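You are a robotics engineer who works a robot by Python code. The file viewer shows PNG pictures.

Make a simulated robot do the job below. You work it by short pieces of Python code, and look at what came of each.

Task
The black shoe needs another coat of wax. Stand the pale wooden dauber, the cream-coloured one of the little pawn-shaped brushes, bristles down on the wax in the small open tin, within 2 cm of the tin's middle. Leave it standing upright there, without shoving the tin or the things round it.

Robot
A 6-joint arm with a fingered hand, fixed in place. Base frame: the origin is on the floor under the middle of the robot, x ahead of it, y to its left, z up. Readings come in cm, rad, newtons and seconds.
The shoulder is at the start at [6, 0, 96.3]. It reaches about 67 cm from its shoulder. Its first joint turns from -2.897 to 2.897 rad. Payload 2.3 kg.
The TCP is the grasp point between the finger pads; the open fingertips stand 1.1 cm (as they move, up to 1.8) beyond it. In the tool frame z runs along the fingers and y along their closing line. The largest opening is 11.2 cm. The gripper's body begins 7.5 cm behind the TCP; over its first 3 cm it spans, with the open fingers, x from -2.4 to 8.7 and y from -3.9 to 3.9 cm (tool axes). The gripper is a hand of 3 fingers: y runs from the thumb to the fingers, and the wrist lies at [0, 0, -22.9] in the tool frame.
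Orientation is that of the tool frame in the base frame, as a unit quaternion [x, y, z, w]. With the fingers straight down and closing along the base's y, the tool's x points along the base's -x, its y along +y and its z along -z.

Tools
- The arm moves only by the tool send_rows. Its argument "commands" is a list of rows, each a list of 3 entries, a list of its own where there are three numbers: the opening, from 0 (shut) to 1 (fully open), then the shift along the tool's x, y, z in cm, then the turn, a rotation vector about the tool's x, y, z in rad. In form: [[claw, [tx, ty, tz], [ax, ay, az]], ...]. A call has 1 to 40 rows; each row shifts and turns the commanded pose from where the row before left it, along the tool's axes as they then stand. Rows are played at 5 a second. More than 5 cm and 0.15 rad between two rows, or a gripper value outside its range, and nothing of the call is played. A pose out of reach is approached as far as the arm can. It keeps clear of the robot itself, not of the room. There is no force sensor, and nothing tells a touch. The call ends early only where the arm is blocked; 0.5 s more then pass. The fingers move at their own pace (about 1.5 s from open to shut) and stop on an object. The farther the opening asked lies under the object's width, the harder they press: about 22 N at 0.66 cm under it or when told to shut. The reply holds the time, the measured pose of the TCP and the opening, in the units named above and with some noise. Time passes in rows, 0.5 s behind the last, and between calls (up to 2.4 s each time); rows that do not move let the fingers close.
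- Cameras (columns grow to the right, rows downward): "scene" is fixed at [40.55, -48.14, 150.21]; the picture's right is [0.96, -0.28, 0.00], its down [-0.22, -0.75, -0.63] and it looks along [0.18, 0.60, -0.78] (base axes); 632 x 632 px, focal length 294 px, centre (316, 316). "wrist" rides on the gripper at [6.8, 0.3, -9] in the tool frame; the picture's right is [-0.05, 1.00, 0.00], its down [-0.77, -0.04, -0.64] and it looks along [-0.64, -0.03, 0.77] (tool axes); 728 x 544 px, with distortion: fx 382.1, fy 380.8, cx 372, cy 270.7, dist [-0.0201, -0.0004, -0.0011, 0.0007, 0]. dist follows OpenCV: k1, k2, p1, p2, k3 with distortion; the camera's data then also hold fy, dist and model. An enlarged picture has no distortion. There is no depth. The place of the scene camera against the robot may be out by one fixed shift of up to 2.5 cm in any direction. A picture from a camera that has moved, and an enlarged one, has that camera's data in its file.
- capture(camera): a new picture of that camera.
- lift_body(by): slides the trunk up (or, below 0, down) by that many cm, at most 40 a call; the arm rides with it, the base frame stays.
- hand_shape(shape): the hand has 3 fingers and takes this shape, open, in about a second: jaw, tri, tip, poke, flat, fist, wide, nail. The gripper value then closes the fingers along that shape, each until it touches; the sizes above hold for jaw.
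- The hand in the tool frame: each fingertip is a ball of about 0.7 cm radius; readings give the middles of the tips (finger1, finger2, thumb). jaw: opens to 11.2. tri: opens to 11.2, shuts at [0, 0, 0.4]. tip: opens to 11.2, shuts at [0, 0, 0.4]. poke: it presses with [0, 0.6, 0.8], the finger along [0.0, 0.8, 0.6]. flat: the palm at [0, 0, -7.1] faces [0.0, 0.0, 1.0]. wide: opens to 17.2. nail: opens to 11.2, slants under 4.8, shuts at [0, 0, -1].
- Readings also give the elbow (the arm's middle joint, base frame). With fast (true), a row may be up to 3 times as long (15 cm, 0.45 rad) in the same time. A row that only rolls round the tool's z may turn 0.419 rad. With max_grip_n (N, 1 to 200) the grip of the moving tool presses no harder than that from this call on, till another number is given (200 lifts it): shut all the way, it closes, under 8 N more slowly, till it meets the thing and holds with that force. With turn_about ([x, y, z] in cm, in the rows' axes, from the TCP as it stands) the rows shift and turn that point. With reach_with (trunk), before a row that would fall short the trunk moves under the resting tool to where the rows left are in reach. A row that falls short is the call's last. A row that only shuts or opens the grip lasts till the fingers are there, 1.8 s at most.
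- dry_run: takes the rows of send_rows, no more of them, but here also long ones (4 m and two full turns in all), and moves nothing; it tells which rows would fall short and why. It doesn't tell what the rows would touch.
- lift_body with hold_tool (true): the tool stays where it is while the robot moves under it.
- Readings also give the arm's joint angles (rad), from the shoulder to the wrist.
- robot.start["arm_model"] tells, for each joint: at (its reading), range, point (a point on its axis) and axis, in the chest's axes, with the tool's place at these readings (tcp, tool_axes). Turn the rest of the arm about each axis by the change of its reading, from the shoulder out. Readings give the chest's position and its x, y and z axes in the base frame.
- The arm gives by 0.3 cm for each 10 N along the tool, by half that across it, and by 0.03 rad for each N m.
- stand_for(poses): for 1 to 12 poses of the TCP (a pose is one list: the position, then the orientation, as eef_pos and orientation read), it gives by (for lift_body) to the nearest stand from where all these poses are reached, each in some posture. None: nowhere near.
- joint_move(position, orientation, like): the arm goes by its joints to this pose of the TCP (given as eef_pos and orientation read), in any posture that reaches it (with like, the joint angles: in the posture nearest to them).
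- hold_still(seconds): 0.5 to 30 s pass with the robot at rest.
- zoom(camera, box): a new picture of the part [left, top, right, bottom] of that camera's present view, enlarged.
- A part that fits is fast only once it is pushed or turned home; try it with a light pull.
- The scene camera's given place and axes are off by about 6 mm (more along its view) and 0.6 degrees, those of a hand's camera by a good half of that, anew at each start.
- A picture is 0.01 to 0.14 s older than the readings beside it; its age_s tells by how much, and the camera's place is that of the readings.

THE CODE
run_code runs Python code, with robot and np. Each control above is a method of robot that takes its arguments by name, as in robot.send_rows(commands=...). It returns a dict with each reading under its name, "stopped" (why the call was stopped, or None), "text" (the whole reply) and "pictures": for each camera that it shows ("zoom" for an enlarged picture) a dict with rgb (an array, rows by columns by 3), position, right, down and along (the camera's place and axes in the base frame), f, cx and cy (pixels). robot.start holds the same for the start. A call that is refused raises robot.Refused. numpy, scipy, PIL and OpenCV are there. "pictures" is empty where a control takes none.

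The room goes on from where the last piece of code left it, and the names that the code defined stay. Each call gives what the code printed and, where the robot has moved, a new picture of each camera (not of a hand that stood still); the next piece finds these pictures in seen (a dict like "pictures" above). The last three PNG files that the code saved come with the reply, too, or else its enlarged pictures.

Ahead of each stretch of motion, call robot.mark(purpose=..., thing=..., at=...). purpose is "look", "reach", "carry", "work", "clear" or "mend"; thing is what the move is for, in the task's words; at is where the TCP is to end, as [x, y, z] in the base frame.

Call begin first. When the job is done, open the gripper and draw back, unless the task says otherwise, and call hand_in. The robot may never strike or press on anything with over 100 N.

Request:
begin()

```text
The code runs in /workdir/runs/start0.
t: 0.0
eef_pos: [27.51, 20.33, 104.69]
orientation: [0.001, 1.0, 0.0, -0.001]
finger_gap: 11.2
shape: jaw
fingertips: [[1.0, 6.18, 0.44], [-1.03, 6.24, 0.47], [0.05, -6.31, 0.45]]
joint angles: [-0.75, 0.38, 0.0, 0.784, -1.066, 2.604, -1.887]
elbow: [14.11, 7.74, 116.31]
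trunk travel left (down, up): [-31.8, 27.2]
chest position: [0.06, 0.12, 96.29]
chest axes: [[1.0, -0.0002, 0.0006], [0.0002, 1.0, -0.0018], [-0.0006, 0.0018, 1.0]]
at 0 s; pictures: scene, wrist
```

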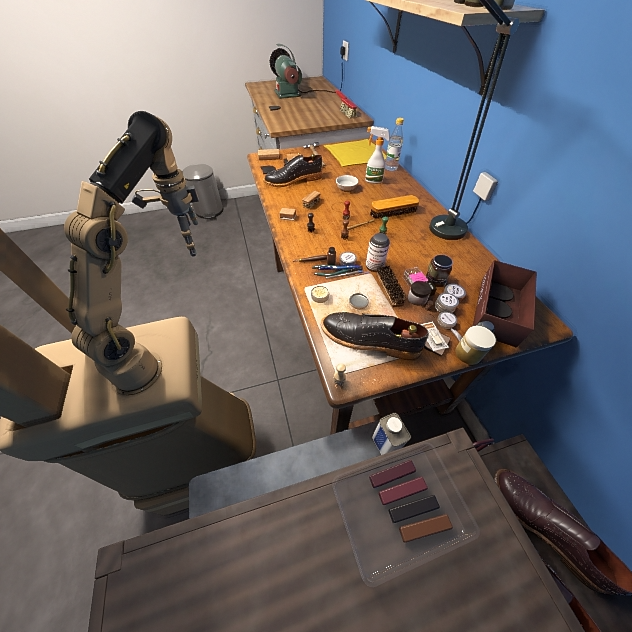

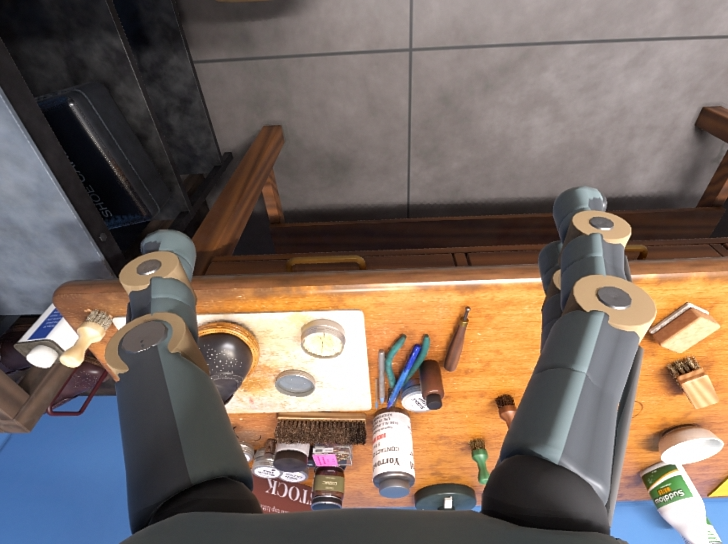

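```python
from PIL import Image
import json
print({k:v for k,v in robot.start.items() if k not in('pictures','text')})
for k,p in robot.start['pictures'].items():
    print(k,{a:b for a,b in p.items() if a!='rgb'})
zs=[]
for box in ([280,250,400,400],[310,345,370,405],[295,270,385,330]):
    r=robot.zoom(camera='scene',box=box)
    p=r['pictures']['zoom']; zs.append(p)
    print({a:b for a,b in p.items() if a!='rgb'},p['rgb'].shape)
```

```text
{'stopped': None, 't': 0.0, 'eef_pos': [27.51, 20.33, 104.69], 'orientation': [0.001, 1.0, 0.0, -0.001], 'finger_gap': 11.2, 'shape': 'jaw', 'fingertips': [[1.0, 6.18, 0.44], [-1.03, 6.24, 0.47], [0.05, -6.31, 0.45]], 'joint angles': [-0.75, 0.38, 0.0, 0.784, -1.066, 2.604, -1.887], 'elbow': [14.11, 7.74, 116.31], 'trunk travel left (down, up)': [-31.8, 27.2], 'chest position': [0.06, 0.12, 96.29], 'chest axes': [[1.0, -0.0002, 0.0006], [0.0002, 1.0, -0.0018], [-0.0006, 0.0018, 1.0]], 'arm_model': {'at': [-0.75102, 0.38083, 0.0, 0.784, -1.06622, 2.60386, -1.88583], 'range': [[-2.86234, 2.86234], [-1.46608, 2.05949], [0.0, 0.0], [0.03491, 2.56563], [-2.86234, 2.86234], [-2.86234, 2.86234], [-3.00197, 3.00197]], 'point': [[6.05, -0.15, -14.12], [6.06, -0.17, 0.01], [7.93, 1.56, 6.38], [14.33, 7.5, 20.14], [18.0, 10.92, 25.57], [27.65, 19.91, 31.25], [27.65, 19.94, 24.25]], 'axis': [[-0.0006, 0.0018, -1.0], [-0.6824, 0.731, 0.0017], [0.0, 0.0, 0.0], [-0.6824, 0.731, 0.0017], [0.6718, 0.6263, 0.3956], [0.2687, 0.8248, -0.4976], [-0.0005, 0.0033, -1.0]], 'slides': [False, False, False, False, False, False, False], 'tcp': [27.64, 19.99, 8.38], 'tool_axes': [[-1.0, 0.0007, 0.0005], [0.0007, 1.0, 0.0033], [-0.0005, 0.0033, -1.0]]}}
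scene {'position': array([ 40.55, -48.14, 150.21]), 'right': array([ 0.9596, -0.2813,  0.    ]), 'down': array([-0.2191, -0.7475, -0.627 ]), 'along': array([ 0.1764,  0.6017, -0.779 ]), 'f': 293.7, 'cx': 316.0, 'cy': 316.0, 'age_s': 0.116}
wrist {'position': array([ 20.73,  20.76, 113.52]), 'right': array([ 4.740e-02,  9.989e-01, -4.000e-04]), 'down': array([ 0.7707, -0.0364,  0.6362]), 'along': array([ 0.6354, -0.0305, -0.7716]), 'f': 382.1, 'cx': 372.0, 'cy': 270.7, 'fy': 380.8, 'dist': array([-0.0201, -0.0004, -0.0011,  0.0007,  0.    ]), 'model': 'radial', 'age_s': 0.025}
{'position': array([ 40.55, -48.14, 150.21]), 'right': array([ 0.9596, -0.2813,  0.    ]), 'down': array([-0.2191, -0.7475, -0.627 ]), 'along': array([ 0.1764,  0.6017, -0.779 ]), 'f': 1237.5, 'cx': 214.9, 'cy': 278.1, 'age_s': 0.116} (632, 632, 3)
{'position': array([ 40.55, -48.14, 150.21]), 'right': array([ 0.9596, -0.2813,  0.    ]), 'down': array([-0.2191, -0.7475, -0.627 ]), 'along': array([ 0.1764,  0.6017, -0.779 ]), 'f': 3093.6, 'cx': 63.2, 'cy': -305.5, 'age_s': 0.116} (632, 632, 3)
{'position': array([ 40.55, -48.14, 150.21]), 'right': array([ 0.9596, -0.2813,  0.    ]), 'down': array([-0.2191, -0.7475, -0.627 ]), 'along': array([ 0.1764,  0.6017, -0.779 ]), 'f': 2062.4, 'cx': 147.5, 'cy': 428.4, 'age_s': 0.116} (632, 632, 3)
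at 0 s; pictures: 002_zoom.png, 003_zoom.png, 004_zoom.png
```

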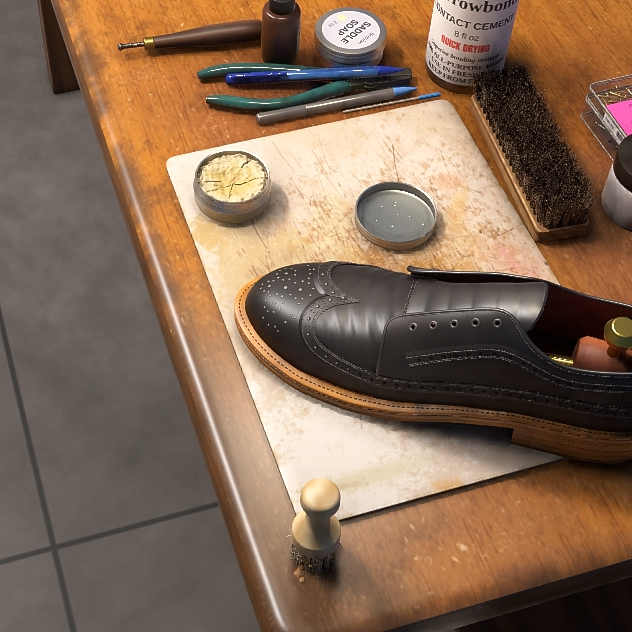

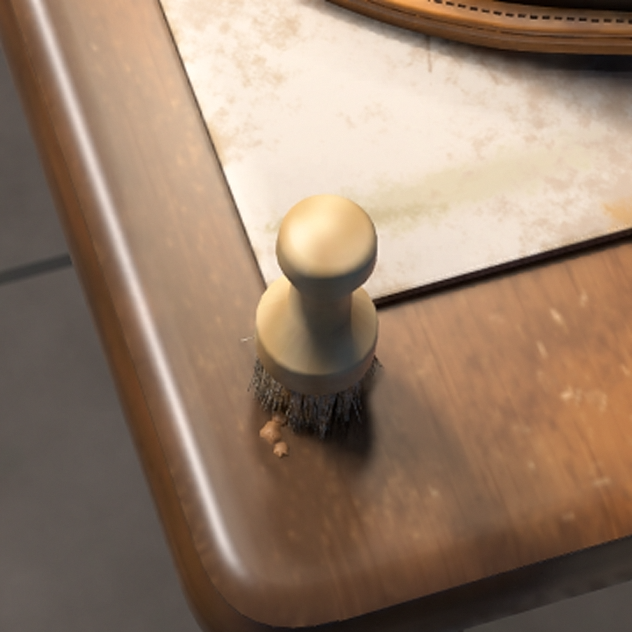

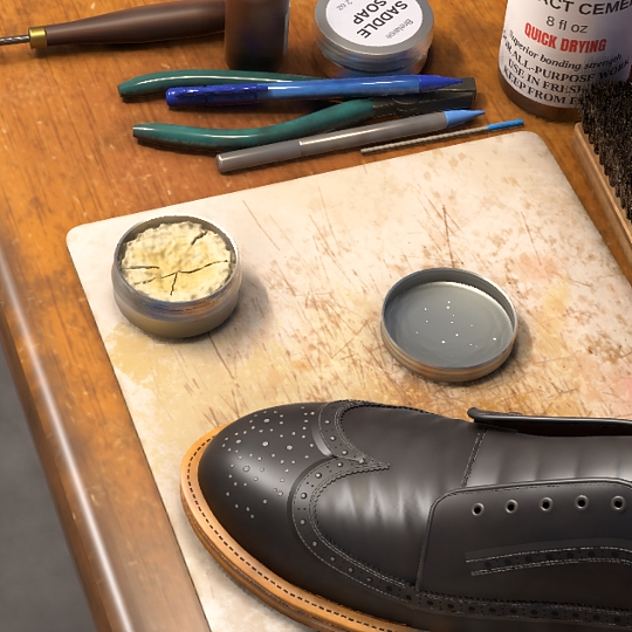

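```python
zw=[]
for cam,box in (('wrist',[40,285,140,385]),('wrist',[270,305,370,405]),('scene',[270,170,400,270])):
    r=robot.zoom(camera=cam,box=box)
    p=r['pictures']['zoom']; zw.append(p)
    print({a:b for a,b in p.items() if a!='rgb'},p['rgb'].shape)
```

```text
{'position': array([ 20.73,  20.76, 113.52]), 'right': array([ 4.740e-02,  9.989e-01, -4.000e-04]), 'down': array([ 0.7707, -0.0364,  0.6362]), 'along': array([ 0.6354, -0.0305, -0.7716]), 'f': 2018.0, 'cx': 1877.1, 'cy': -77.2, 'age_s': 0.025} (543, 728, 3)
{'position': array([ 20.73,  20.76, 113.52]), 'right': array([ 4.740e-02,  9.989e-01, -4.000e-04]), 'down': array([ 0.7707, -0.0364,  0.6362]), 'along': array([ 0.6354, -0.0305, -0.7716]), 'f': 2051.9, 'cx': 644.9, 'cy': -185.1, 'age_s': 0.025} (543, 728, 3)
{'position': array([ 40.55, -48.14, 150.21]), 'right': array([ 0.9596, -0.2813,  0.    ]), 'down': array([-0.2191, -0.7475, -0.627 ]), 'along': array([ 0.1764,  0.6017, -0.779 ]), 'f': 1427.8, 'cx': 223.6, 'cy': 782.7, 'age_s': 0.116} (632, 632, 3)
at 0 s; pictures: 005_zoom.png, 006_zoom.png, 007_zoom.png
```

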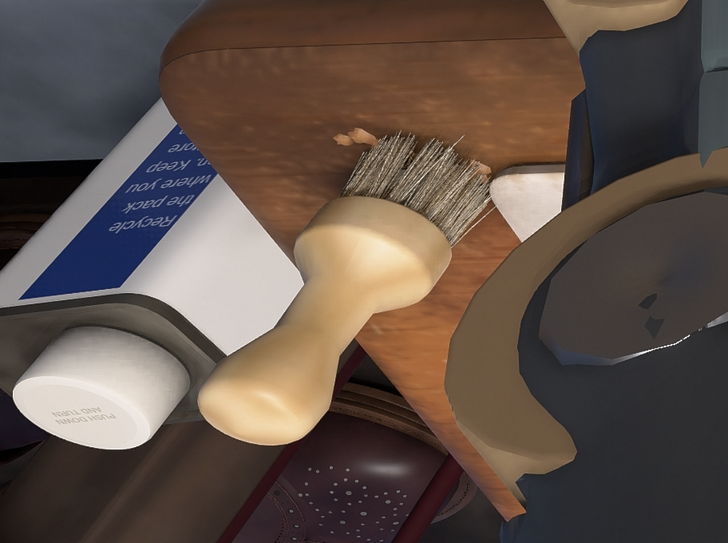

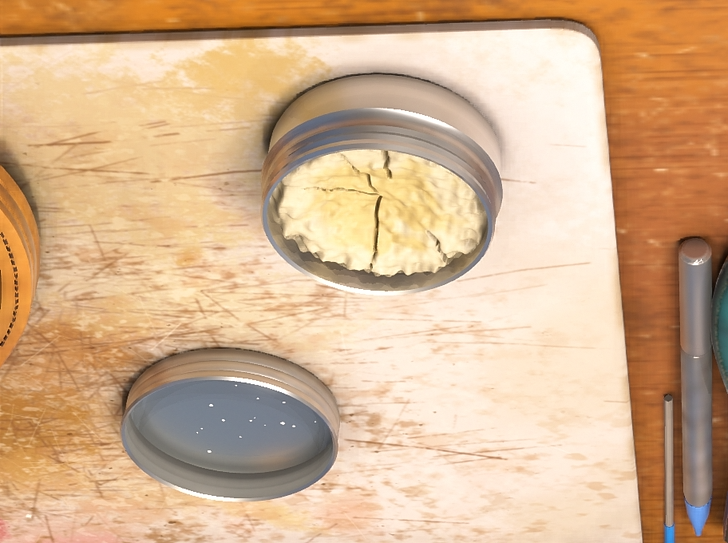

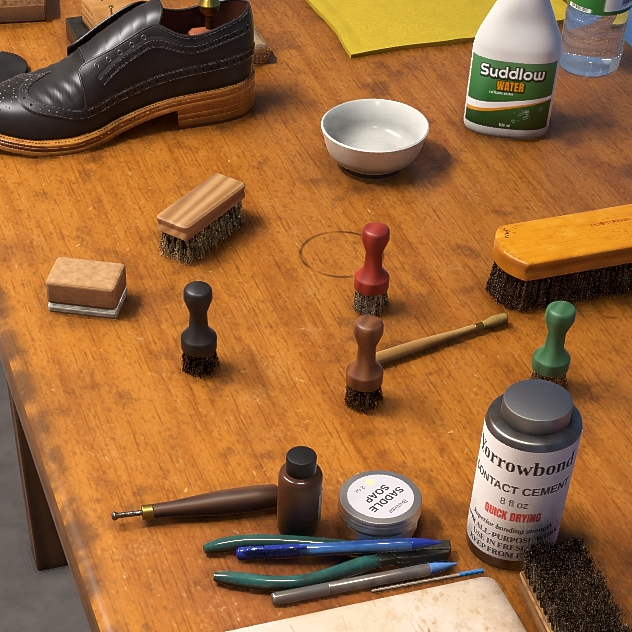

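```python
def ray(p,u,v):
    if 'dist' in p and p.get('dist') is not None:
        import cv2
        K=np.array([[p['f'],0,p['cx']],[0,p.get('fy',p['f']),p['cy']],[0,0,1]])
        x,y=cv2.undistortPoints(np.array([[[u,v]]],float),K,np.array(p['dist']))[0,0]
    else:
        x=(u-p['cx'])/p['f']; y=(v-p['cy'])/p['f']
    d=np.array(p['right'])*x+np.array(p['down'])*y+np.array(p['along'])
    return np.array(p['position'],float),d/np.linalg.norm(d)
def tri(*rs):
    A=np.zeros((3,3));b=np.zeros(3)
    for o,d in rs:
        M=np.eye(3)-np.outer(d,d);A+=M;b+=M@o
    X=np.linalg.solve(A,b)
    return X,[np.round((np.eye(3)-np.outer(d,d))@(X-o),2) for o,d in rs]
def atz(r,z):
    o,d=r; return o+d*(z-o[2])/d[2]
def proj(p,X):
    v=np.array(X)-p['position']; z=v@p['along']
    return p['cx']+p['f']*(v@p['right'])/z, p['cy']+p.get('fy',p['f'])*(v@p['down'])/z
np.set_printoptions(precision=2,suppress=True)
for n,a,b in [('crack',(zs[2],178,272),(zw[1],380,195)),('rim',(zs[2],176.5,260),(zw[1],378,218)),('lid',(zs[2],449,318),(zw[1],229,438)),
 ('knob',(zs[1],327,243),(zw[0],266,388)),('crumb1',(zs[1],272,432),(zw[0],362,137)),('crumb2',(zs[1],280,450),(zw[0],343,139)),
 ('matcorner',(zs[2],69,231),(zw[1],593,32)),('pen end',(zs[2],219,163),(zw[1],695,247)),('pen tip',(zs[2],484,113),(zw[1],698,534))]:
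    print(n,*tri(ray(*a),ray(*b)))
```

```text
crack [59.55 12.79 81.36] [array([-0.39, -0.31, -0.38]), array([0.39, 0.31, 0.38])]
rim [59.49 12.83 82.13] [array([-0.39, -0.31, -0.39]), array([0.39, 0.31, 0.39])]
lid [70.53  7.09 80.76] [array([-0.41, -0.35, -0.46]), array([0.41, 0.35, 0.46])]
knob [ 55.86 -16.35  85.86] [array([-0.49, -0.26, -0.25]), array([0.49, 0.26, 0.25])]
crumb1 [ 54.55 -17.48  79.2 ] [array([-0.41, -0.2 , -0.17]), array([0.41, 0.2 , 0.17])]
crumb2 [ 54.59 -17.98  79.19] [array([-0.41, -0.2 , -0.17]), array([0.41, 0.2 , 0.17])]
matcorner [55.81 18.18 79.78] [array([-0.4 , -0.31, -0.39]), array([0.4 , 0.31, 0.39])]
pen end [63.96 20.38 79.82] [array([-0.4 , -0.36, -0.49]), array([0.4 , 0.36, 0.49])]
pen tip [77.7  20.04 79.79] [array([-0.33, -0.37, -0.54]), array([0.33, 0.37, 0.54])]
at 0 s; pictures: none, as the robot has not moved
```

```python
from scipy.spatial.transform import Rotation as Rot
r=robot.zoom(camera='scene',box=[125,160,230,265]); ph=r['pictures']['zoom']
R0=Rot.from_quat(r['orientation']); P0=np.array(r['eef_pos'])
for t in r['fingertips']:
    X=P0+R0.apply(t); print(X,proj(ph,X))
print(proj(ph,P0+R0.apply([6.8,.3,-9])))
r2=robot.zoom(camera='scene',box=[180,330,480,630])
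r3=robot.zoom(camera='scene',box=[0,90,300,390])
```

```text
Traceback (most recent call last):
  File "code4", line 4, in <module>
    R0=Rot.from_quat(r['orientation']); P0=np.array(r['eef_pos'])
                     ~^^^^^^^^^^^^^^^
KeyError: 'orientation'
at 0 s; pictures: 008_zoom.png
```

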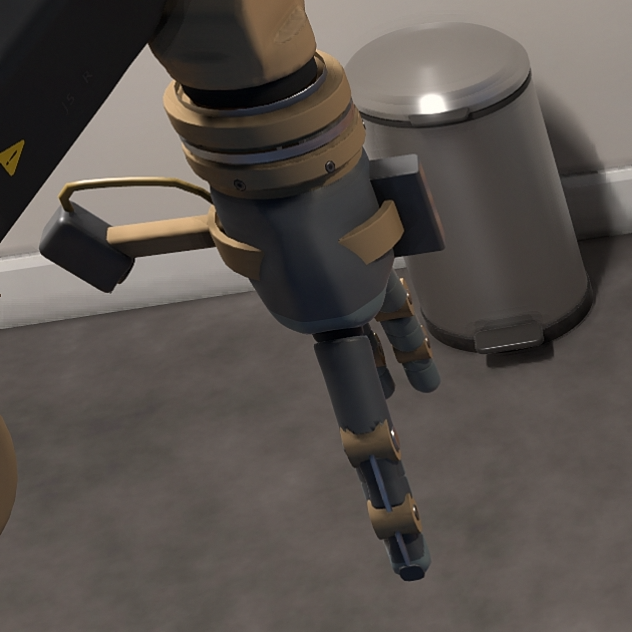

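```python
S=robot.start
R0=Rot.from_quat(S['orientation']); P0=np.array(S['eef_pos'])
for t in S['fingertips']:
    X=P0+R0.apply(t); print(X,proj(ph,X))
print(proj(ph,P0+R0.apply([6.8,.3,-9])), ph['f'])
r2=robot.zoom(camera='scene',box=[180,330,480,630])
r3=robot.zoom(camera='scene',box=[0,90,300,390])
```

```text
[ 26.52  26.51 104.25] (np.float64(371.0072195989053), np.float64(398.727762662724))
[ 28.55  26.57 104.22] (np.float64(418.5721553416488), np.float64(391.14522040139843))
[ 27.45  14.02 104.24] (np.float64(400.1069202434969), np.float64(570.7187934319562))
(np.float64(126.98015755991491), np.float64(294.4666954928276)) 1767.8
at 0 s; pictures: 009_zoom.png, 010_zoom.png
```

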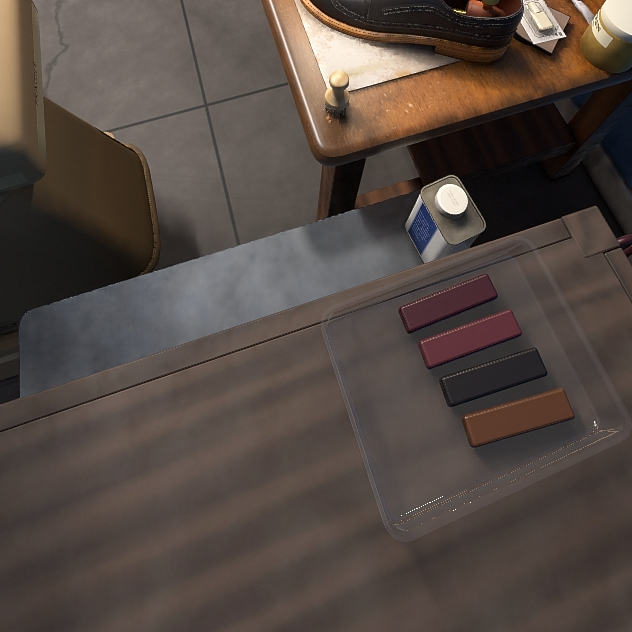

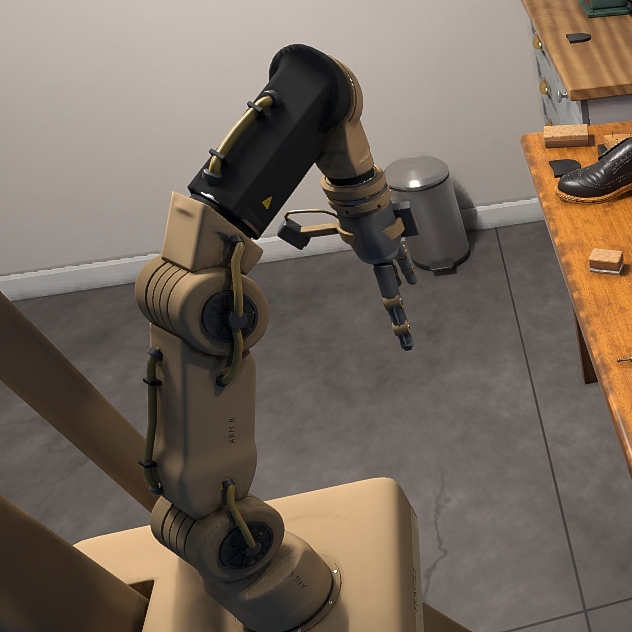

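```python
p2=r2['pictures']['zoom']
print('can cap',*tri(ray(p2,451,198),ray(zw[0],82,408)))
for z in (70,75,80):
    print('steel shelf',z,atz(ray(p2,22,315),z),atz(ray(p2,418,192),z))
for z in (100,110,120,130):
    print('top shelf',z,atz(ray(p2,0,404),z),atz(ray(p2,598,207),z))
print('table edge',atz(ray(zs[0],275,625),79),atz(ray(zs[0],60,40),79))
am=S['arm_model']; C0=np.array(S['chest position'])
def fk(q):
    T=np.eye(4); pts=[]
    for i in range(7):
        ax=np.array(am['axis'][i]); pt=np.array(am['point'][i])
        pts.append((T@np.r_[pt,1])[:3]+C0)
        if np.linalg.norm(ax)<.5: continue
        Rm=Rot.from_rotvec(ax/np.linalg.norm(ax)*(q[i]-am['at'][i])).as_matrix()
        Ti=np.eye(4);Ti[:3,:3]=Rm;Ti[:3,3]=pt-Rm@pt
        T=T@Ti
    return (T@np.r_[am['tcp'],1])[:3]+C0, Rot.from_matrix(T[:3,:3]@np.array(am['tool_axes']).T), pts
from scipy.optimize import least_squares
def ik(P,R,q0):
    def f(q):
        p,r,_=fk(q); return np.r_[p-P,20*(r*R.inv()).as_rotvec(),1e-3*(q-q0)]
    s=least_squares(f,q0); return s.x,np.linalg.norm(s.fun[:6])
def ori(tilt,az):
    return Rot.from_euler('z',az,degrees=True)*Rot.from_euler('y',-tilt,degrees=True)*Rot.from_quat([0,1,0,0])
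from scipy.spatial.transform import Slerp
def trace(ways,q,n=8,verbose=False):
    for (Pa,Ra),(Pb,Rb) in zip(ways[:-1],ways[1:]):
        sl=Slerp([0,1],Rot.concatenate([Ra,Rb]))
        for t in np.linspace(0,1,n+1)[1:]:
            q,e=ik(np.array(Pa)*(1-t)+np.array(Pb)*t,sl(t),q)
            if verbose: print('   ',q,round(e,2))
        print(np.array(Pb),q,round(e,2),'elbow',fk(q)[2][3])
    return q
for tilt in (40,45):
    print(tilt, ori(tilt,0).apply([0,0,1]))
    trace([(P0,R0),([46.5,-14,90],ori(tilt,-12)),([55.5,-16.3,86],ori(tilt,-12)),([55,-14,94],ori(tilt,-10)),([56,0,95],ori(tilt,0)),([59.5,13,92],ori(tilt,10)),([59.5,13,88],ori(tilt,10)),([49,11,98],ori(tilt,10))],np.array(am['at']),verbose=False)
```

```text
can cap [ 64.65 -30.74  79.27] [array([-0.49, -0.25, -0.23]), array([0.49, 0.25, 0.23])]
steel shelf 70 [ 15.25 -26.4   70.  ] [ 64.68 -26.21  70.  ]
steel shelf 75 [ 16.83 -27.76  75.  ] [ 63.18 -27.58  75.  ]
steel shelf 80 [ 18.4  -29.11  80.  ] [ 61.67 -28.95  80.  ]
top shelf 100 [ 23.18 -39.56 100.  ] [ 68.93 -39.55 100.  ]
top shelf 110 [ 26.64 -41.27 110.  ] [ 63.28 -41.26 110.  ]
top shelf 120 [ 30.1  -42.98 120.  ] [ 57.63 -42.97 120.  ]
top shelf 130 [ 33.56 -44.69 130.  ] [ 51.97 -44.68 130.  ]
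table edge [ 52.6  -19.91  79.  ] [51.2  36.31 79.  ]
40 [ 0.64  0.   -0.77]
[ 46.5 -14.   90. ] [ 0.4   0.28  0.    1.91  0.36  0.33 -2.22] 0.0 elbow [ 14.69  -3.67 117.42]
[ 55.5 -16.3  86. ] [ 0.36  0.73  0.    1.35  0.15  0.43 -2.04] 0.0 elbow [ 22.53  -6.26 111.29]
[ 55 -14  94] [ 0.32  0.58  0.    1.24 -0.04  0.74 -2.  ] 0.0 elbow [ 20.39  -4.8  113.81]
[56  0 95] [-0.    0.52 -0.    1.29 -0.19  0.73 -1.76] 0.0 elbow [ 20.08  -0.06 114.67]
[59.5 13.  92. ] [-0.26  0.83 -0.    0.87 -0.31  0.86 -1.66] 0.0 elbow [ 24.44   4.87 109.44]
[59.5 13.  88. ] [-0.26  0.86 -0.    1.02 -0.28  0.66 -1.58] 0.0 elbow [ 24.72   4.95 109.02]
[49 11 98] [-0.29  0.24 -0.    1.57 -0.32  0.74 -1.57] 0.0 elbow [ 14.22   2.34 117.78]
45 [ 0.71  0.   -0.71]
[ 46.5 -14.   90. ] [ 0.41  0.26  0.    2.02  0.97  0.19 -2.77] 0.0 elbow [ 14.16  -3.55 117.65]
[ 55.5 -16.3  86. ] [ 0.37  0.69  0.    1.49  0.5   0.24 -2.3 ] 0.0 elbow [ 21.97  -6.16 111.93]
[ 55 -14  94] [ 0.33  0.52  0.    1.41  0.11  0.52 -2.03] 0.0 elbow [ 19.32  -4.54 114.69]
[56  0 95] [-0.    0.46  0.    1.46 -0.14  0.51 -1.69] 0.0 elbow [ 18.94  -0.06 115.49]
[59.5 13.  92. ] [-0.27  0.74  0.    1.11 -0.29  0.59 -1.54] 0.0 elbow [ 23.2   4.6 111.1]
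[59.5 13.  88. ] [-0.27  0.79  0.    1.21 -0.3   0.42 -1.44] 0.0 elbow [ 23.86   4.78 110.25]
[49 11 98] [-0.3   0.19  0.    1.71 -0.34  0.54 -1.44] 0.0 elbow [ 13.06   2.03 118.21]
at 0 s; pictures: none, as the robot has not moved
```

```python
obs=[] # (name, cam, pic, u, v, sigma_px)
def add(n,cam,p,u,v,s=2.5): obs.append((n,cam,p,u,v,s))
for n,a,b in [('crack',(zs[2],178,272),(zw[1],380,195)),('rim',(zs[2],176.5,260),(zw[1],378,218)),('lid',(zs[2],449,318),(zw[1],229,438)),
 ('knob',(zs[1],327,243),(zw[0],266,388)),('crumb1',(zs[1],272,432),(zw[0],362,137)),('crumb2',(zs[1],280,450),(zw[0],343,139)),
 ('matcorner',(zs[2],69,231),(zw[1],593,32)),('pen end',(zs[2],219,163),(zw[1],695,247)),('pen tip',(zs[2],484,113),(zw[1],698,534))]:
    s=8 if n=='knob' else 3
    add(n,'s',*a,s);add(n,'w',*b,s)
known={}
for n,t,uv in zip(('f1','f2','th'),S['fingertips'],((381,384),(424,377),(410,560))):
    known[n]=P0+R0.apply(t); add(n,'s',ph,*uv,4)
def corr(p,cam,x):
    q=dict(p); M=np.array([p['right'],p['down'],p['along']]).T
    U,_,Vt=np.linalg.svd(M); M=U@Vt
    o=0 if cam=='s' else 6
    q['position']=np.array(p['position'])+M@x[o:o+3]
    M2=M@Rot.from_rotvec(x[o+3:o+6]).as_matrix()
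    q['right'],q['down'],q['along']=M2.T
    return q
def ba(extra=None):
    names=sorted({o[0] for o in obs if o[0] not in known})
    X0=[tri(*[ray(o[2],o[3],o[4]) for o in obs if o[0]==n])[0] for n in names]
    sig=np.r_[1.4,1.4,1.5,[.007]*3,.25,.25,.35,[.004]*3]
    def f(x):
        pts=dict(zip(names,x[12:].reshape(-1,3)));pts.update(known)
        r=list(x[:12]/sig)
        for n,cam,p,u,v,s in obs:
            a,b=proj(corr(p,cam,x),pts[n]); r+=[(a-u)/s,(b-v)/s]
        if extra: r+=extra(pts)
        return np.array(r)
    s=least_squares(f,np.r_[np.zeros(12),np.ravel(X0)],x_scale='jac')
    cov=np.linalg.inv(s.jac.T@s.jac); sd=np.sqrt(np.diag(cov))
    print('scene',s.x[:3],np.degrees(s.x[3:6]),'wrist',s.x[6:9],np.degrees(s.x[9:12]),'rms',np.sqrt(np.mean(s.fun**2)))
    pts=dict(zip(names,s.x[12:].reshape(-1,3)))
    for i,n in enumerate(names): print(n,pts[n],sd[12+3*i:15+3*i])
    return s.x[:12],pts,s
cx_,pts,_=ba()

from scipy.interpolate import CubicSpline
def make_rows(Pc,Rc,poses):
    rows=[]
    for g,P,R in poses:
        rows.append([float(g),[float(v) for v in Rc.inv().apply(np.array(P)-Pc)],[float(v) for v in (Rc.inv()*R).as_rotvec()]])
        Pc,Rc=np.array(P),R
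    return rows
def ease(n,a=0.3):
    t=(np.arange(n)+.5)/n; v=np.minimum(1,np.minimum(t,1-t)/a+.15); return np.cumsum(v)/v.sum()
def bez(cp,t):
    cp=[np.array(c,float) for c in cp]
    while len(cp)>1: cp=[a*(1-t)+b*t for a,b in zip(cp[:-1],cp[1:])]
    return cp[0]
def path(cp,Ra,Rb,ga,gb,n):
    ts=np.linspace(0,1,400); B=np.array([bez(cp,t) for t in ts]); L=np.r_[0,np.cumsum(np.linalg.norm(np.diff(B,axis=0),axis=1))]
    sl=Slerp([0,1],Rot.concatenate([Ra,Rb])); out=[]
    for s in np.clip(ease(n),0,1):
        out.append((ga+(gb-ga)*s,bez(cp,np.interp(s*L[-1],L,ts)),sl(s)))
    return out
Rg=ori(40,-12)
Ppre=np.array([47.0,-14.6,91.0])
ps=path([P0,[36,-6,100],Ppre],R0,Rg,1,.55,15)
rows=make_rows(P0,R0,ps)
print(max(np.linalg.norm(r[1]) for r in rows),max(np.linalg.norm(r[2]) for r in rows))
q=np.array(am['at'])
for g,P,R in ps:
    q,e=ik(P,R,q); print(P,q)
print(robot.dry_run(commands=rows)['text'])
```

```text
scene [-0.45  0.04  0.89] [-0.31 -0.26  0.17] wrist [ 0.11  0.14 -0.29] [-0.14  0.05  0.04] rms 0.33464920302595835
crack [58.93 12.69 81.58] [0.52 0.29 0.5 ]
crumb1 [ 53.99 -17.36  79.53] [0.48 0.56 0.57]
crumb2 [ 54.03 -17.86  79.53] [0.49 0.57 0.57]
knob [ 55.28 -16.25  86.16] [0.51 0.56 0.5 ]
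lid [69.72  7.03 81.02] [0.68 0.34 0.54]
matcorner [55.24 18.04 79.97] [0.47 0.29 0.52]
pen end [63.23 20.19 80.05] [0.58 0.31 0.54]
pen tip [76.73 19.84 80.1 ] [0.79 0.34 0.56]
rim [58.87 12.72 82.34] [0.51 0.29 0.49]
3.6628746482106176 0.06201327496517728
[ 27.8   19.43 104.53] [-0.74  0.34  0.    0.86 -1.01  2.51 -1.82]
[ 28.35  17.78 104.22] [-0.7   0.26 -0.    1.   -0.92  2.36 -1.74]
[ 29.18  15.38 103.74] [-0.64  0.16  0.    1.16 -0.83  2.19 -1.69]
[ 30.33  12.25 103.06] [-0.55  0.06  0.    1.33 -0.76  2.01 -1.66]
[ 31.64   8.93 102.25] [-0.43 -0.02  0.    1.48 -0.69  1.84 -1.66]
[ 33.04   5.66 101.35] [-0.3  -0.08  0.    1.6  -0.62  1.67 -1.69]
[ 34.53   2.47 100.37] [-0.17 -0.11  0.    1.69 -0.54  1.49 -1.72]
[36.12 -0.64 99.28] [-0.04 -0.11  0.    1.77 -0.45  1.31 -1.77]
[37.83 -3.65 98.07] [ 0.09 -0.09  0.    1.83 -0.35  1.13 -1.82]
[39.68 -6.51 96.72] [ 0.19 -0.04  0.    1.87 -0.24  0.95 -1.88]
[41.66 -9.2  95.23] [ 0.28  0.03  0.    1.89 -0.12  0.78 -1.94]
[ 43.64 -11.5   93.69] [ 0.35  0.12  0.    1.89  0.01  0.62 -2.01]
[ 45.24 -13.09  92.43] [ 0.38  0.2   0.    1.87  0.13  0.5  -2.08]
[ 46.37 -14.09  91.51] [ 0.4   0.26  0.    1.86  0.23  0.43 -2.15]
[ 47.  -14.6  91. ] [ 0.41  0.29  0.    1.85  0.29  0.39 -2.19]
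every row is in reach
fingertips at the last pose, as now bent (base frame): [[48.0, -8.5, 89.9], [49.5, -8.8, 91.2], [46.1, -20.9, 90.6]]
at 0 s; pictures: scene, wrist
```

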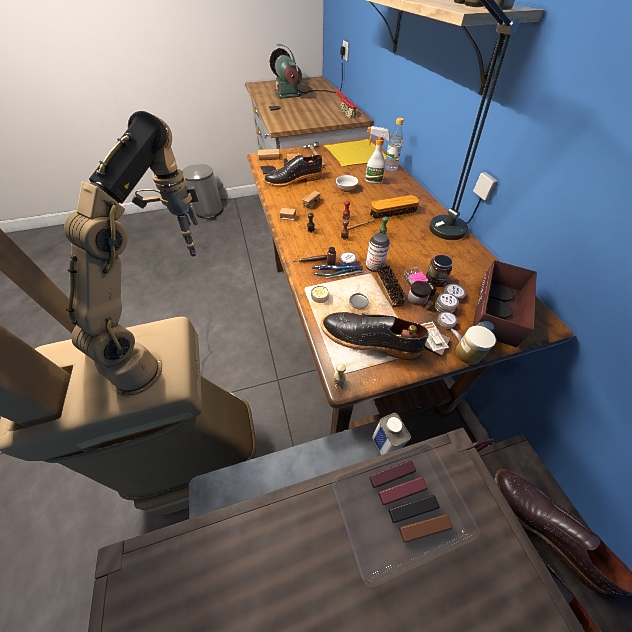

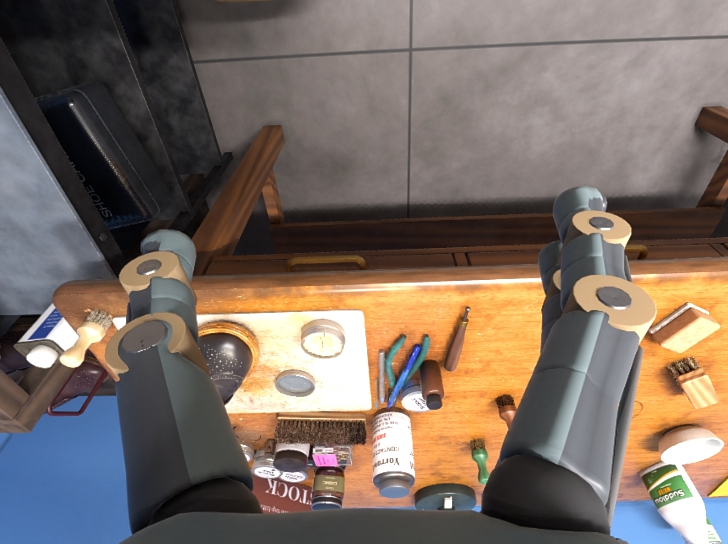

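```python
robot.mark(purpose='reach',thing='pale wooden dauber',at=[float(v) for v in Ppre])
r=robot.send_rows(commands=rows); print(r['text'])
Pc,Rc=Ppre.copy(),Rg
st1=r
```

```text
t: 3.5
eef_pos: [47.08, -14.58, 90.87]
orientation: [0.097, 0.934, -0.036, 0.342]
finger_gap: 6.12
shape: jaw
fingertips: [[0.98, 3.59, 0.41], [-1.01, 3.63, 0.42], [0.01, -3.87, 0.36]]
joint angles: [0.414, 0.3, 0.0, 1.84, 0.307, 0.391, -2.213]
elbow: [14.78, -3.8, 117.13]
joints allow a turn about the tool's z of: [5.236, -0.698]
trunk travel left (down, up): [-31.8, 27.2]
chest position: [-0.01, 0.02, 96.18]
chest axes: [[1.0, 0.0, 0.0005], [0.0, 1.0, -0.0008], [-0.0005, 0.0008, 1.0]]
at 4 s; pictures: scene, wrist
```

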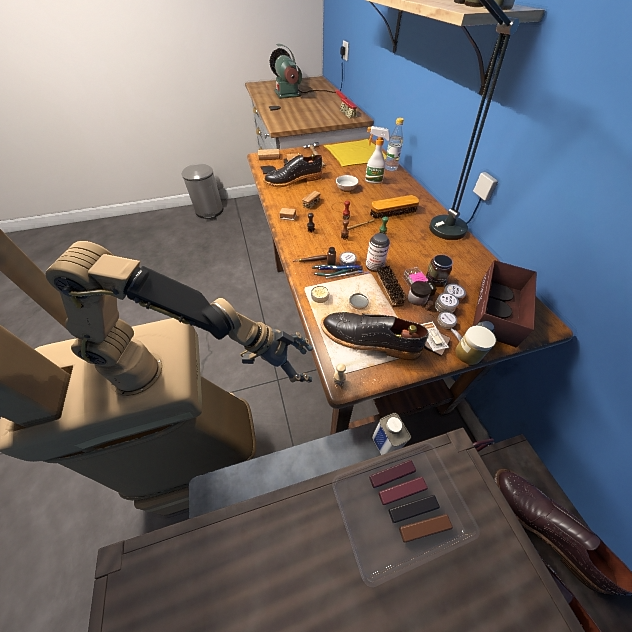

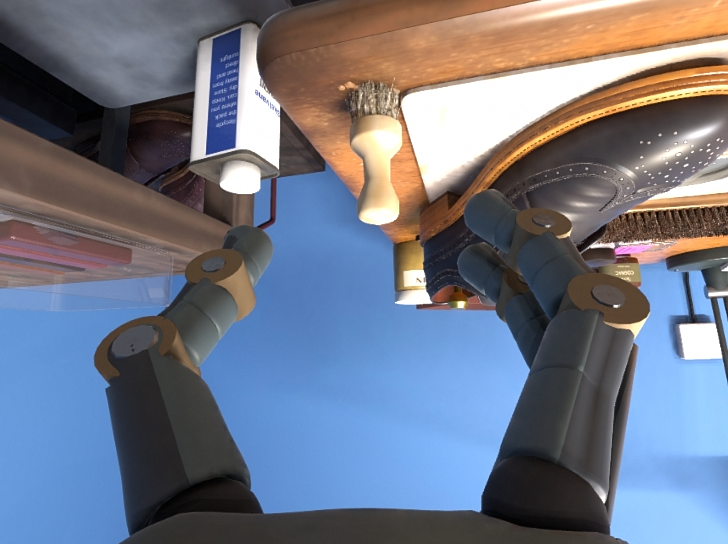

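```python
w1=seen['wrist']
za=robot.zoom(camera='wrist',box=[285,70,475,235])['pictures']['zoom']
zb=robot.zoom(camera='scene',box=[260,305,365,410])['pictures']['zoom']
zc=robot.zoom(camera='wrist',box=[200,150,560,340])['pictures']['zoom']
for p in (za,zb,zc): print({a:b for a,b in p.items() if a!='rgb'},p['rgb'].shape)
R1=Rot.from_quat(st1['orientation']);P1=np.array(st1['eef_pos'])
for t in st1['fingertips']:
    X=P1+R1.apply(t); print(X,proj(corr(zb,'s',cx_),X),proj(zc,X),proj(corr(zc,'w',cx_),X))
for n in ('knob','crumb1','crumb2'): print(n,proj(corr(za,'w',cx_),pts[n]))
```

```text
{'position': array([ 36.29, -12.05,  93.45]), 'right': array([0.24, 0.97, 0.03]), 'down': array([ 0.17, -0.07,  0.98]), 'along': array([ 0.96, -0.23, -0.18]), 'f': 1244.9, 'cx': 338.0, 'cy': 659.4, 'age_s': 0.041} (543, 728, 3)
{'position': array([ 40.55, -48.14, 150.21]), 'right': array([ 0.96, -0.28,  0.  ]), 'down': array([-0.22, -0.75, -0.63]), 'along': array([ 0.18,  0.6 , -0.78]), 'f': 1767.8, 'cx': 337.1, 'cy': 66.2, 'age_s': 0.099} (632, 632, 3)
{'position': array([ 36.29, -12.05,  93.45]), 'right': array([0.24, 0.97, 0.03]), 'down': array([ 0.17, -0.07,  0.98]), 'along': array([ 0.96, -0.23, -0.18]), 'f': 768.3, 'cx': 348.0, 'cy': 323.3, 'age_s': 0.041} (543, 728, 3)
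[ 47.35 -10.97  89.92] (np.float64(257.2151086767475), np.float64(272.04140963850847)) (np.float64(602.0671718197639), np.float64(203.37635010629077)) (np.float64(587.1225198245552), np.float64(194.7771714723359))
[ 48.85 -11.24  91.2 ] (np.float64(294.9938272380584), np.float64(250.98396468160564)) (np.float64(583.8707848248116), np.float64(311.75549819052736)) (np.float64(570.7905887069887), np.float64(301.3486662591424))
[ 46.5  -18.41  90.59] (np.float64(285.8953581842403), np.float64(434.9465677814348)) (np.float64(100.44407576457976), np.float64(279.1625881042438)) (np.float64(98.37922717420992), np.float64(269.51685791805494))
knob (np.float64(348.75141533066096), np.float64(423.87832337059876))
crumb1 (np.float64(254.51196541033215), np.float64(29.54583683014971))
crumb2 (np.float64(227.27335482806), np.float64(36.484221853696))
at 4 s; pictures: 015_zoom.png, 016_zoom.png, 017_zoom.png
```

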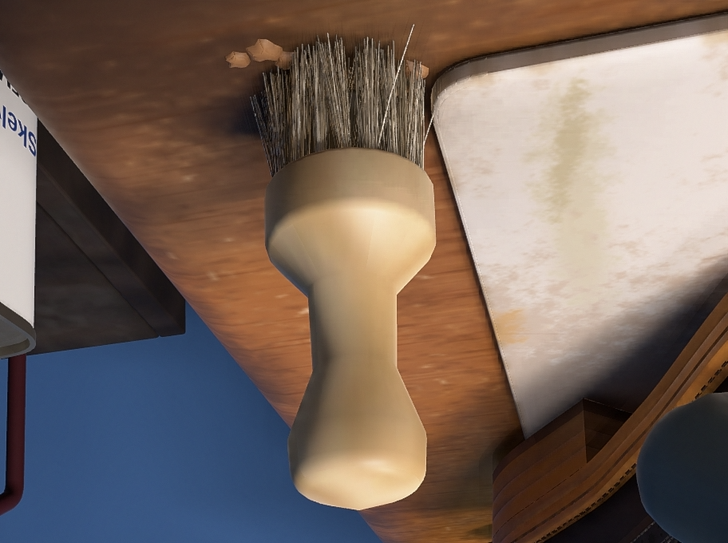

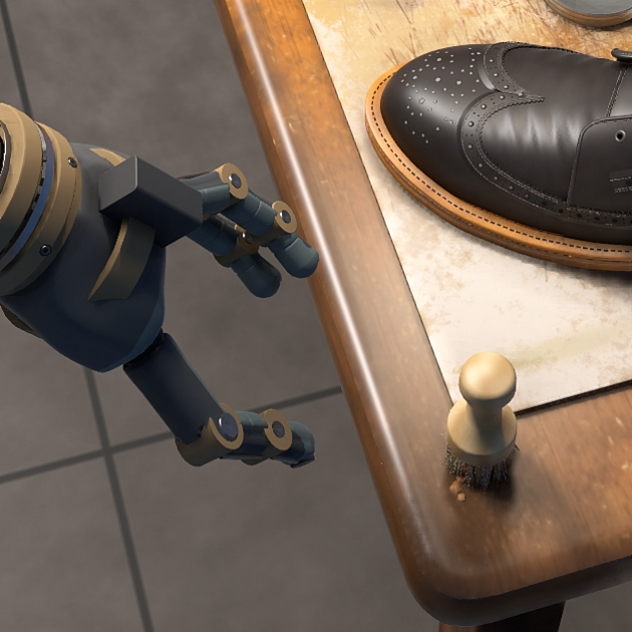

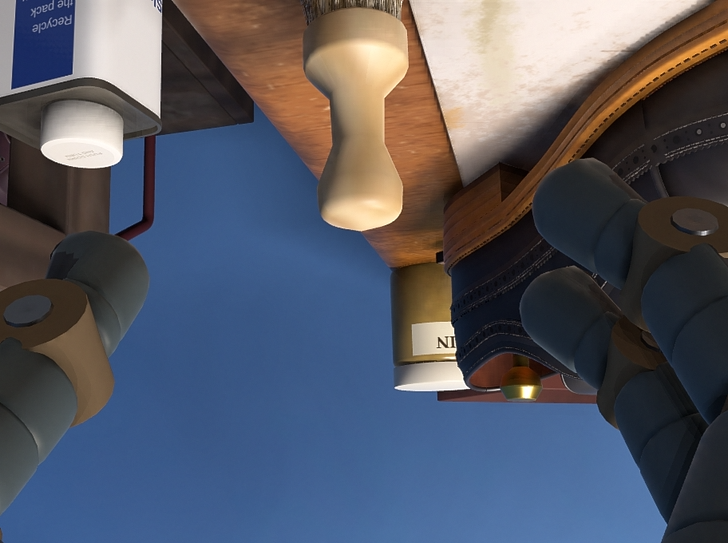

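```python
add('crumb1','w',za,264,50,3);add('crumb2','w',za,238,60,3);add('knob','w',za,358,452,6)
for n,t,uv,uw in zip(('f1b','f2b','thb'),st1['fingertips'],((264,281),(302,260),(297,450)),((580,203),(565,310),(100,278))):
    known[n]=P1+R1.apply(t); add(n,'s',zb,*uv,5); add(n,'w',zc,*uw,12)
cx_,pts,sol=ba(lambda p:[(p['crumb1'][2]-p['crumb2'][2])/.05])
K=pts['knob']; pa=corr(za,'w',cx_)
def on_axis(p,u,v,K):
    o,d=ray(p,u,v); t=((K-o)[:2]@d[:2])/(d[:2]@d[:2]); return o+t*d,(o+t*d-o)@p['along']
for n,(u1,u2,v) in dict(bristle=(250,430,90),baselo=(266,434,195),basehi=(266,436,243),necklo=(308,397,295),neckhi=(312,398,370),knoblo=(289,427,437),knobhi=(291,426,473),top=(358,360,500)).items():
    X,dep=on_axis(pa,(u1+u2)/2,v,K); print(n,X,'dia',round((u2-u1)*dep/pa['f'],2))
for n,cam,p,u,v,s in obs: 
    X=pts.get(n,known.get(n)); print(n,cam,np.array(proj(corr(p,cam,cx_),X))-[u,v])
```

```text
scene [-0.95 -0.17  1.61] [-0.29 -0.13  0.17] wrist [ 0.2   0.05 -0.51] [-0.23 -0.06 -0.12] rms 0.3809653984937743
crack [58.62 12.75 81.91] [0.19 0.14 0.21]
crumb1 [ 53.64 -17.08  80.06] [0.15 0.1  0.15]
crumb2 [ 53.7  -17.56  80.07] [0.15 0.1  0.15]
knob [ 54.93 -15.97  86.67] [0.2  0.12 0.15]
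lid [69.3   7.13 81.42] [0.23 0.15 0.22]
matcorner [54.98 18.07 80.26] [0.2  0.15 0.23]
pen end [62.91 20.22 80.35] [0.24 0.17 0.24]
pen tip [76.29 19.87 80.44] [0.31 0.2  0.27]
rim [58.56 12.78 82.66] [0.19 0.14 0.2 ]
bristle [ 54.9  -16.11  80.13] dia 3.12
baselo [ 54.92 -15.99  82.11] dia 2.86
basehi [ 54.92 -16.    83.  ] dia 2.88
necklo [ 54.92 -16.    83.94] dia 1.49
neckhi [ 54.92 -15.99  85.27] dia 1.43
knoblo [ 54.93 -15.97  86.44] dia 2.27
knobhi [ 54.92 -15.98  87.06] dia 2.21
top [ 54.92 -15.99  87.52] dia 0.03
crack s [ 0.1  -0.19]
crack w [-0.06 -0.1 ]
rim s [ 0.08 -0.16]
rim w [-0.05 -0.08]
lid s [-0.26  0.58]
lid w [0.21 0.34]
knob s [-2.69  2.91]
knob w [0.43 6.21]
crumb1 s [-0.42  0.51]
crumb1 w [-0.5  -0.33]
crumb2 s [ 0.69 -0.15]
crumb2 w [-0.12  0.43]
matcorner s [-0.28  0.54]
matcorner w [0.16 0.26]
pen end s [-0.52  1.28]
pen end w [0.4  0.63]
pen tip s [ 0.24 -0.78]
pen tip w [-0.27 -0.41]
f1 s [-2.4   0.32]
f2 s [ 3.07 -0.57]
th s [-0.18 -0.3 ]
crumb1 w [0.73 0.79]
crumb2 w [-0.04 -1.03]
knob w [ 0.4  -1.47]
f1b s [ 1.27 -0.57]
f1b w [-1.08 -0.2 ]
f2b s [ 1.62 -0.76]
f2b w [-1.47 -3.28]
thb s [-1.78 -4.19]
thb w [-0.75 -3.58]
at 4 s; pictures: none, as the robot has not moved
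```

```python
Kg=np.array([54.93,-15.98,86.6])
Pg=Kg-R1.apply([0,0.03,0.3])
print(Pg)
ps=path([P1,[52,-15.4,89.6],Pg],R1,R1,.55,.38,7)
rows=make_rows(P1,R1,ps)
robot.mark(purpose='reach',thing='pale wooden dauber',at=[float(v) for v in Pg])
st2=robot.send_rows(commands=rows); print(st2['text'])
R2=Rot.from_quat(st2['orientation']);P2=np.array(st2['eef_pos'])
zd=robot.zoom(camera='wrist',box=[230,0,520,330])['pictures']['zoom']
ze=robot.zoom(camera='scene',box=[290,325,380,415])['pictures']['zoom']
print('knob in tool',R2.inv().apply(Kg-P2),proj(corr(zd,'w',cx_),pts['knob']))
for t in st2['fingertips']:
    X=P2+R2.apply(t); print(X,proj(corr(ze,'s',cx_),X),proj(corr(zd,'w',cx_),X))
```

```text
[ 54.73 -15.97  86.83]
t: 5.4
eef_pos: [55.01, -15.89, 86.9]
orientation: [0.096, 0.935, -0.037, 0.341]
finger_gap: 4.23
shape: jaw
fingertips: [[1.02, 2.77, 0.56], [-1.04, 2.87, 0.48], [0.06, -2.8, 0.29]]
joint angles: [0.36, 0.688, 0.0, 1.393, 0.155, 0.438, -2.047]
elbow: [21.55, -5.98, 111.84]
joints allow a turn about the tool's z of: [5.061, -0.873]
trunk travel left (down, up): [-31.8, 27.2]
chest position: [0.02, 0.01, 96.18]
chest axes: [[1.0, 0.0, 0.0002], [0.0, 1.0, -0.0007], [-0.0002, 0.0007, 1.0]]
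knob in tool [ 0.24 -0.1   0.19] (np.float64(342.3962192609301), np.float64(410.0650930092778))
[ 55.17 -13.1   85.8 ] (np.float64(334.2704952813523), np.float64(244.35313500955556)) (np.float64(492.98587194438846), np.float64(355.49261370190897))
[ 56.68 -13.31  87.19] (np.float64(379.83757714074835), np.float64(218.21466163781042)) (np.float64(489.37833471238264), np.float64(442.86314764785817))
[ 54.58 -18.66  86.65] (np.float64(373.64293249598586), np.float64(377.0499873888132)) (np.float64(205.8614324737722), np.float64(415.8156750642619))
at 5 s; pictures: scene, wrist, 019_zoom.png, 020_zoom.png
```

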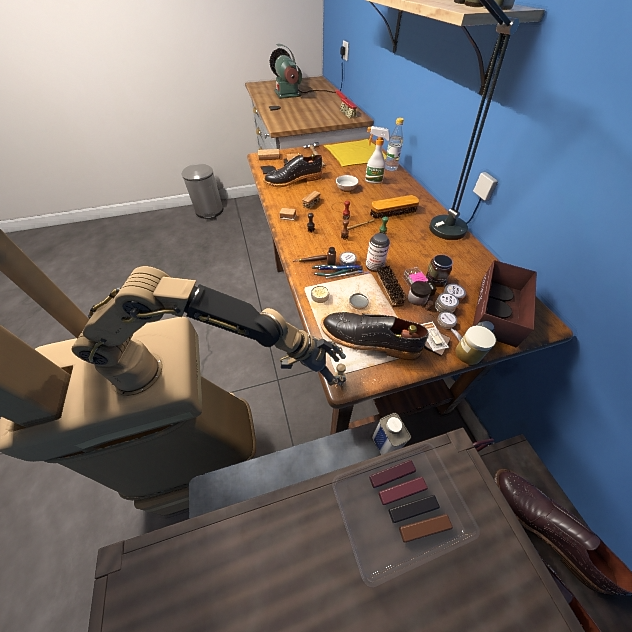

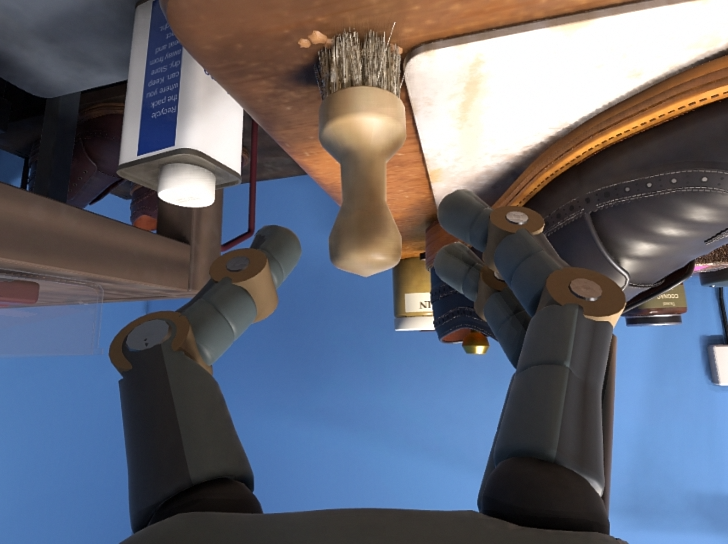

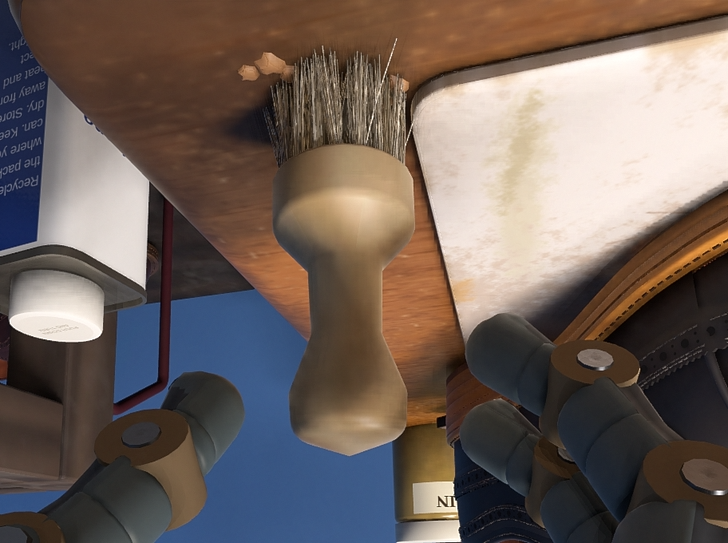

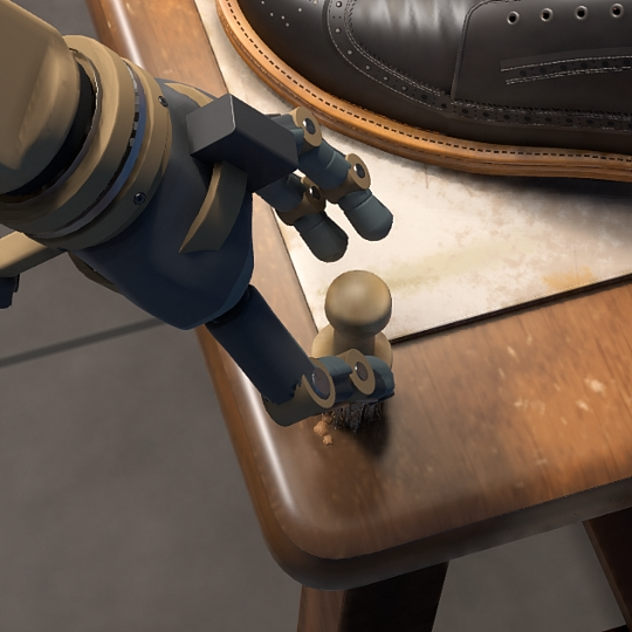

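```python
st3=robot.send_rows(commands=[[0,[0,0,0],[0,0,0]]],max_grip_n=7); print(st3['text'])
zf=robot.zoom(camera='wrist',box=[230,0,520,330])['pictures']['zoom']
zg=robot.zoom(camera='scene',box=[290,325,380,415])['pictures']['zoom']
```

```text
t: 7.1
eef_pos: [55.0, -15.89, 86.91]
orientation: [0.097, 0.934, -0.037, 0.341]
finger_gap: 1.65
shape: jaw
fingertips: [[0.99, 1.33, 0.41], [-1.04, 1.25, 0.4], [0.03, -1.71, 0.27]]
joint angles: [0.361, 0.688, 0.0, 1.395, 0.157, 0.436, -2.049]
elbow: [21.43, -5.84, 112.02]
joints allow a turn about the tool's z of: [5.061, -0.873]
trunk travel left (down, up): [-31.8, 27.2]
chest position: [0.03, 0.01, 96.18]
chest axes: [[1.0, 0.0, 0.0001], [0.0, 1.0, -0.0007], [-0.0001, 0.0007, 1.0]]
at 7 s; pictures: scene, wrist, 023_zoom.png, 024_zoom.png
```

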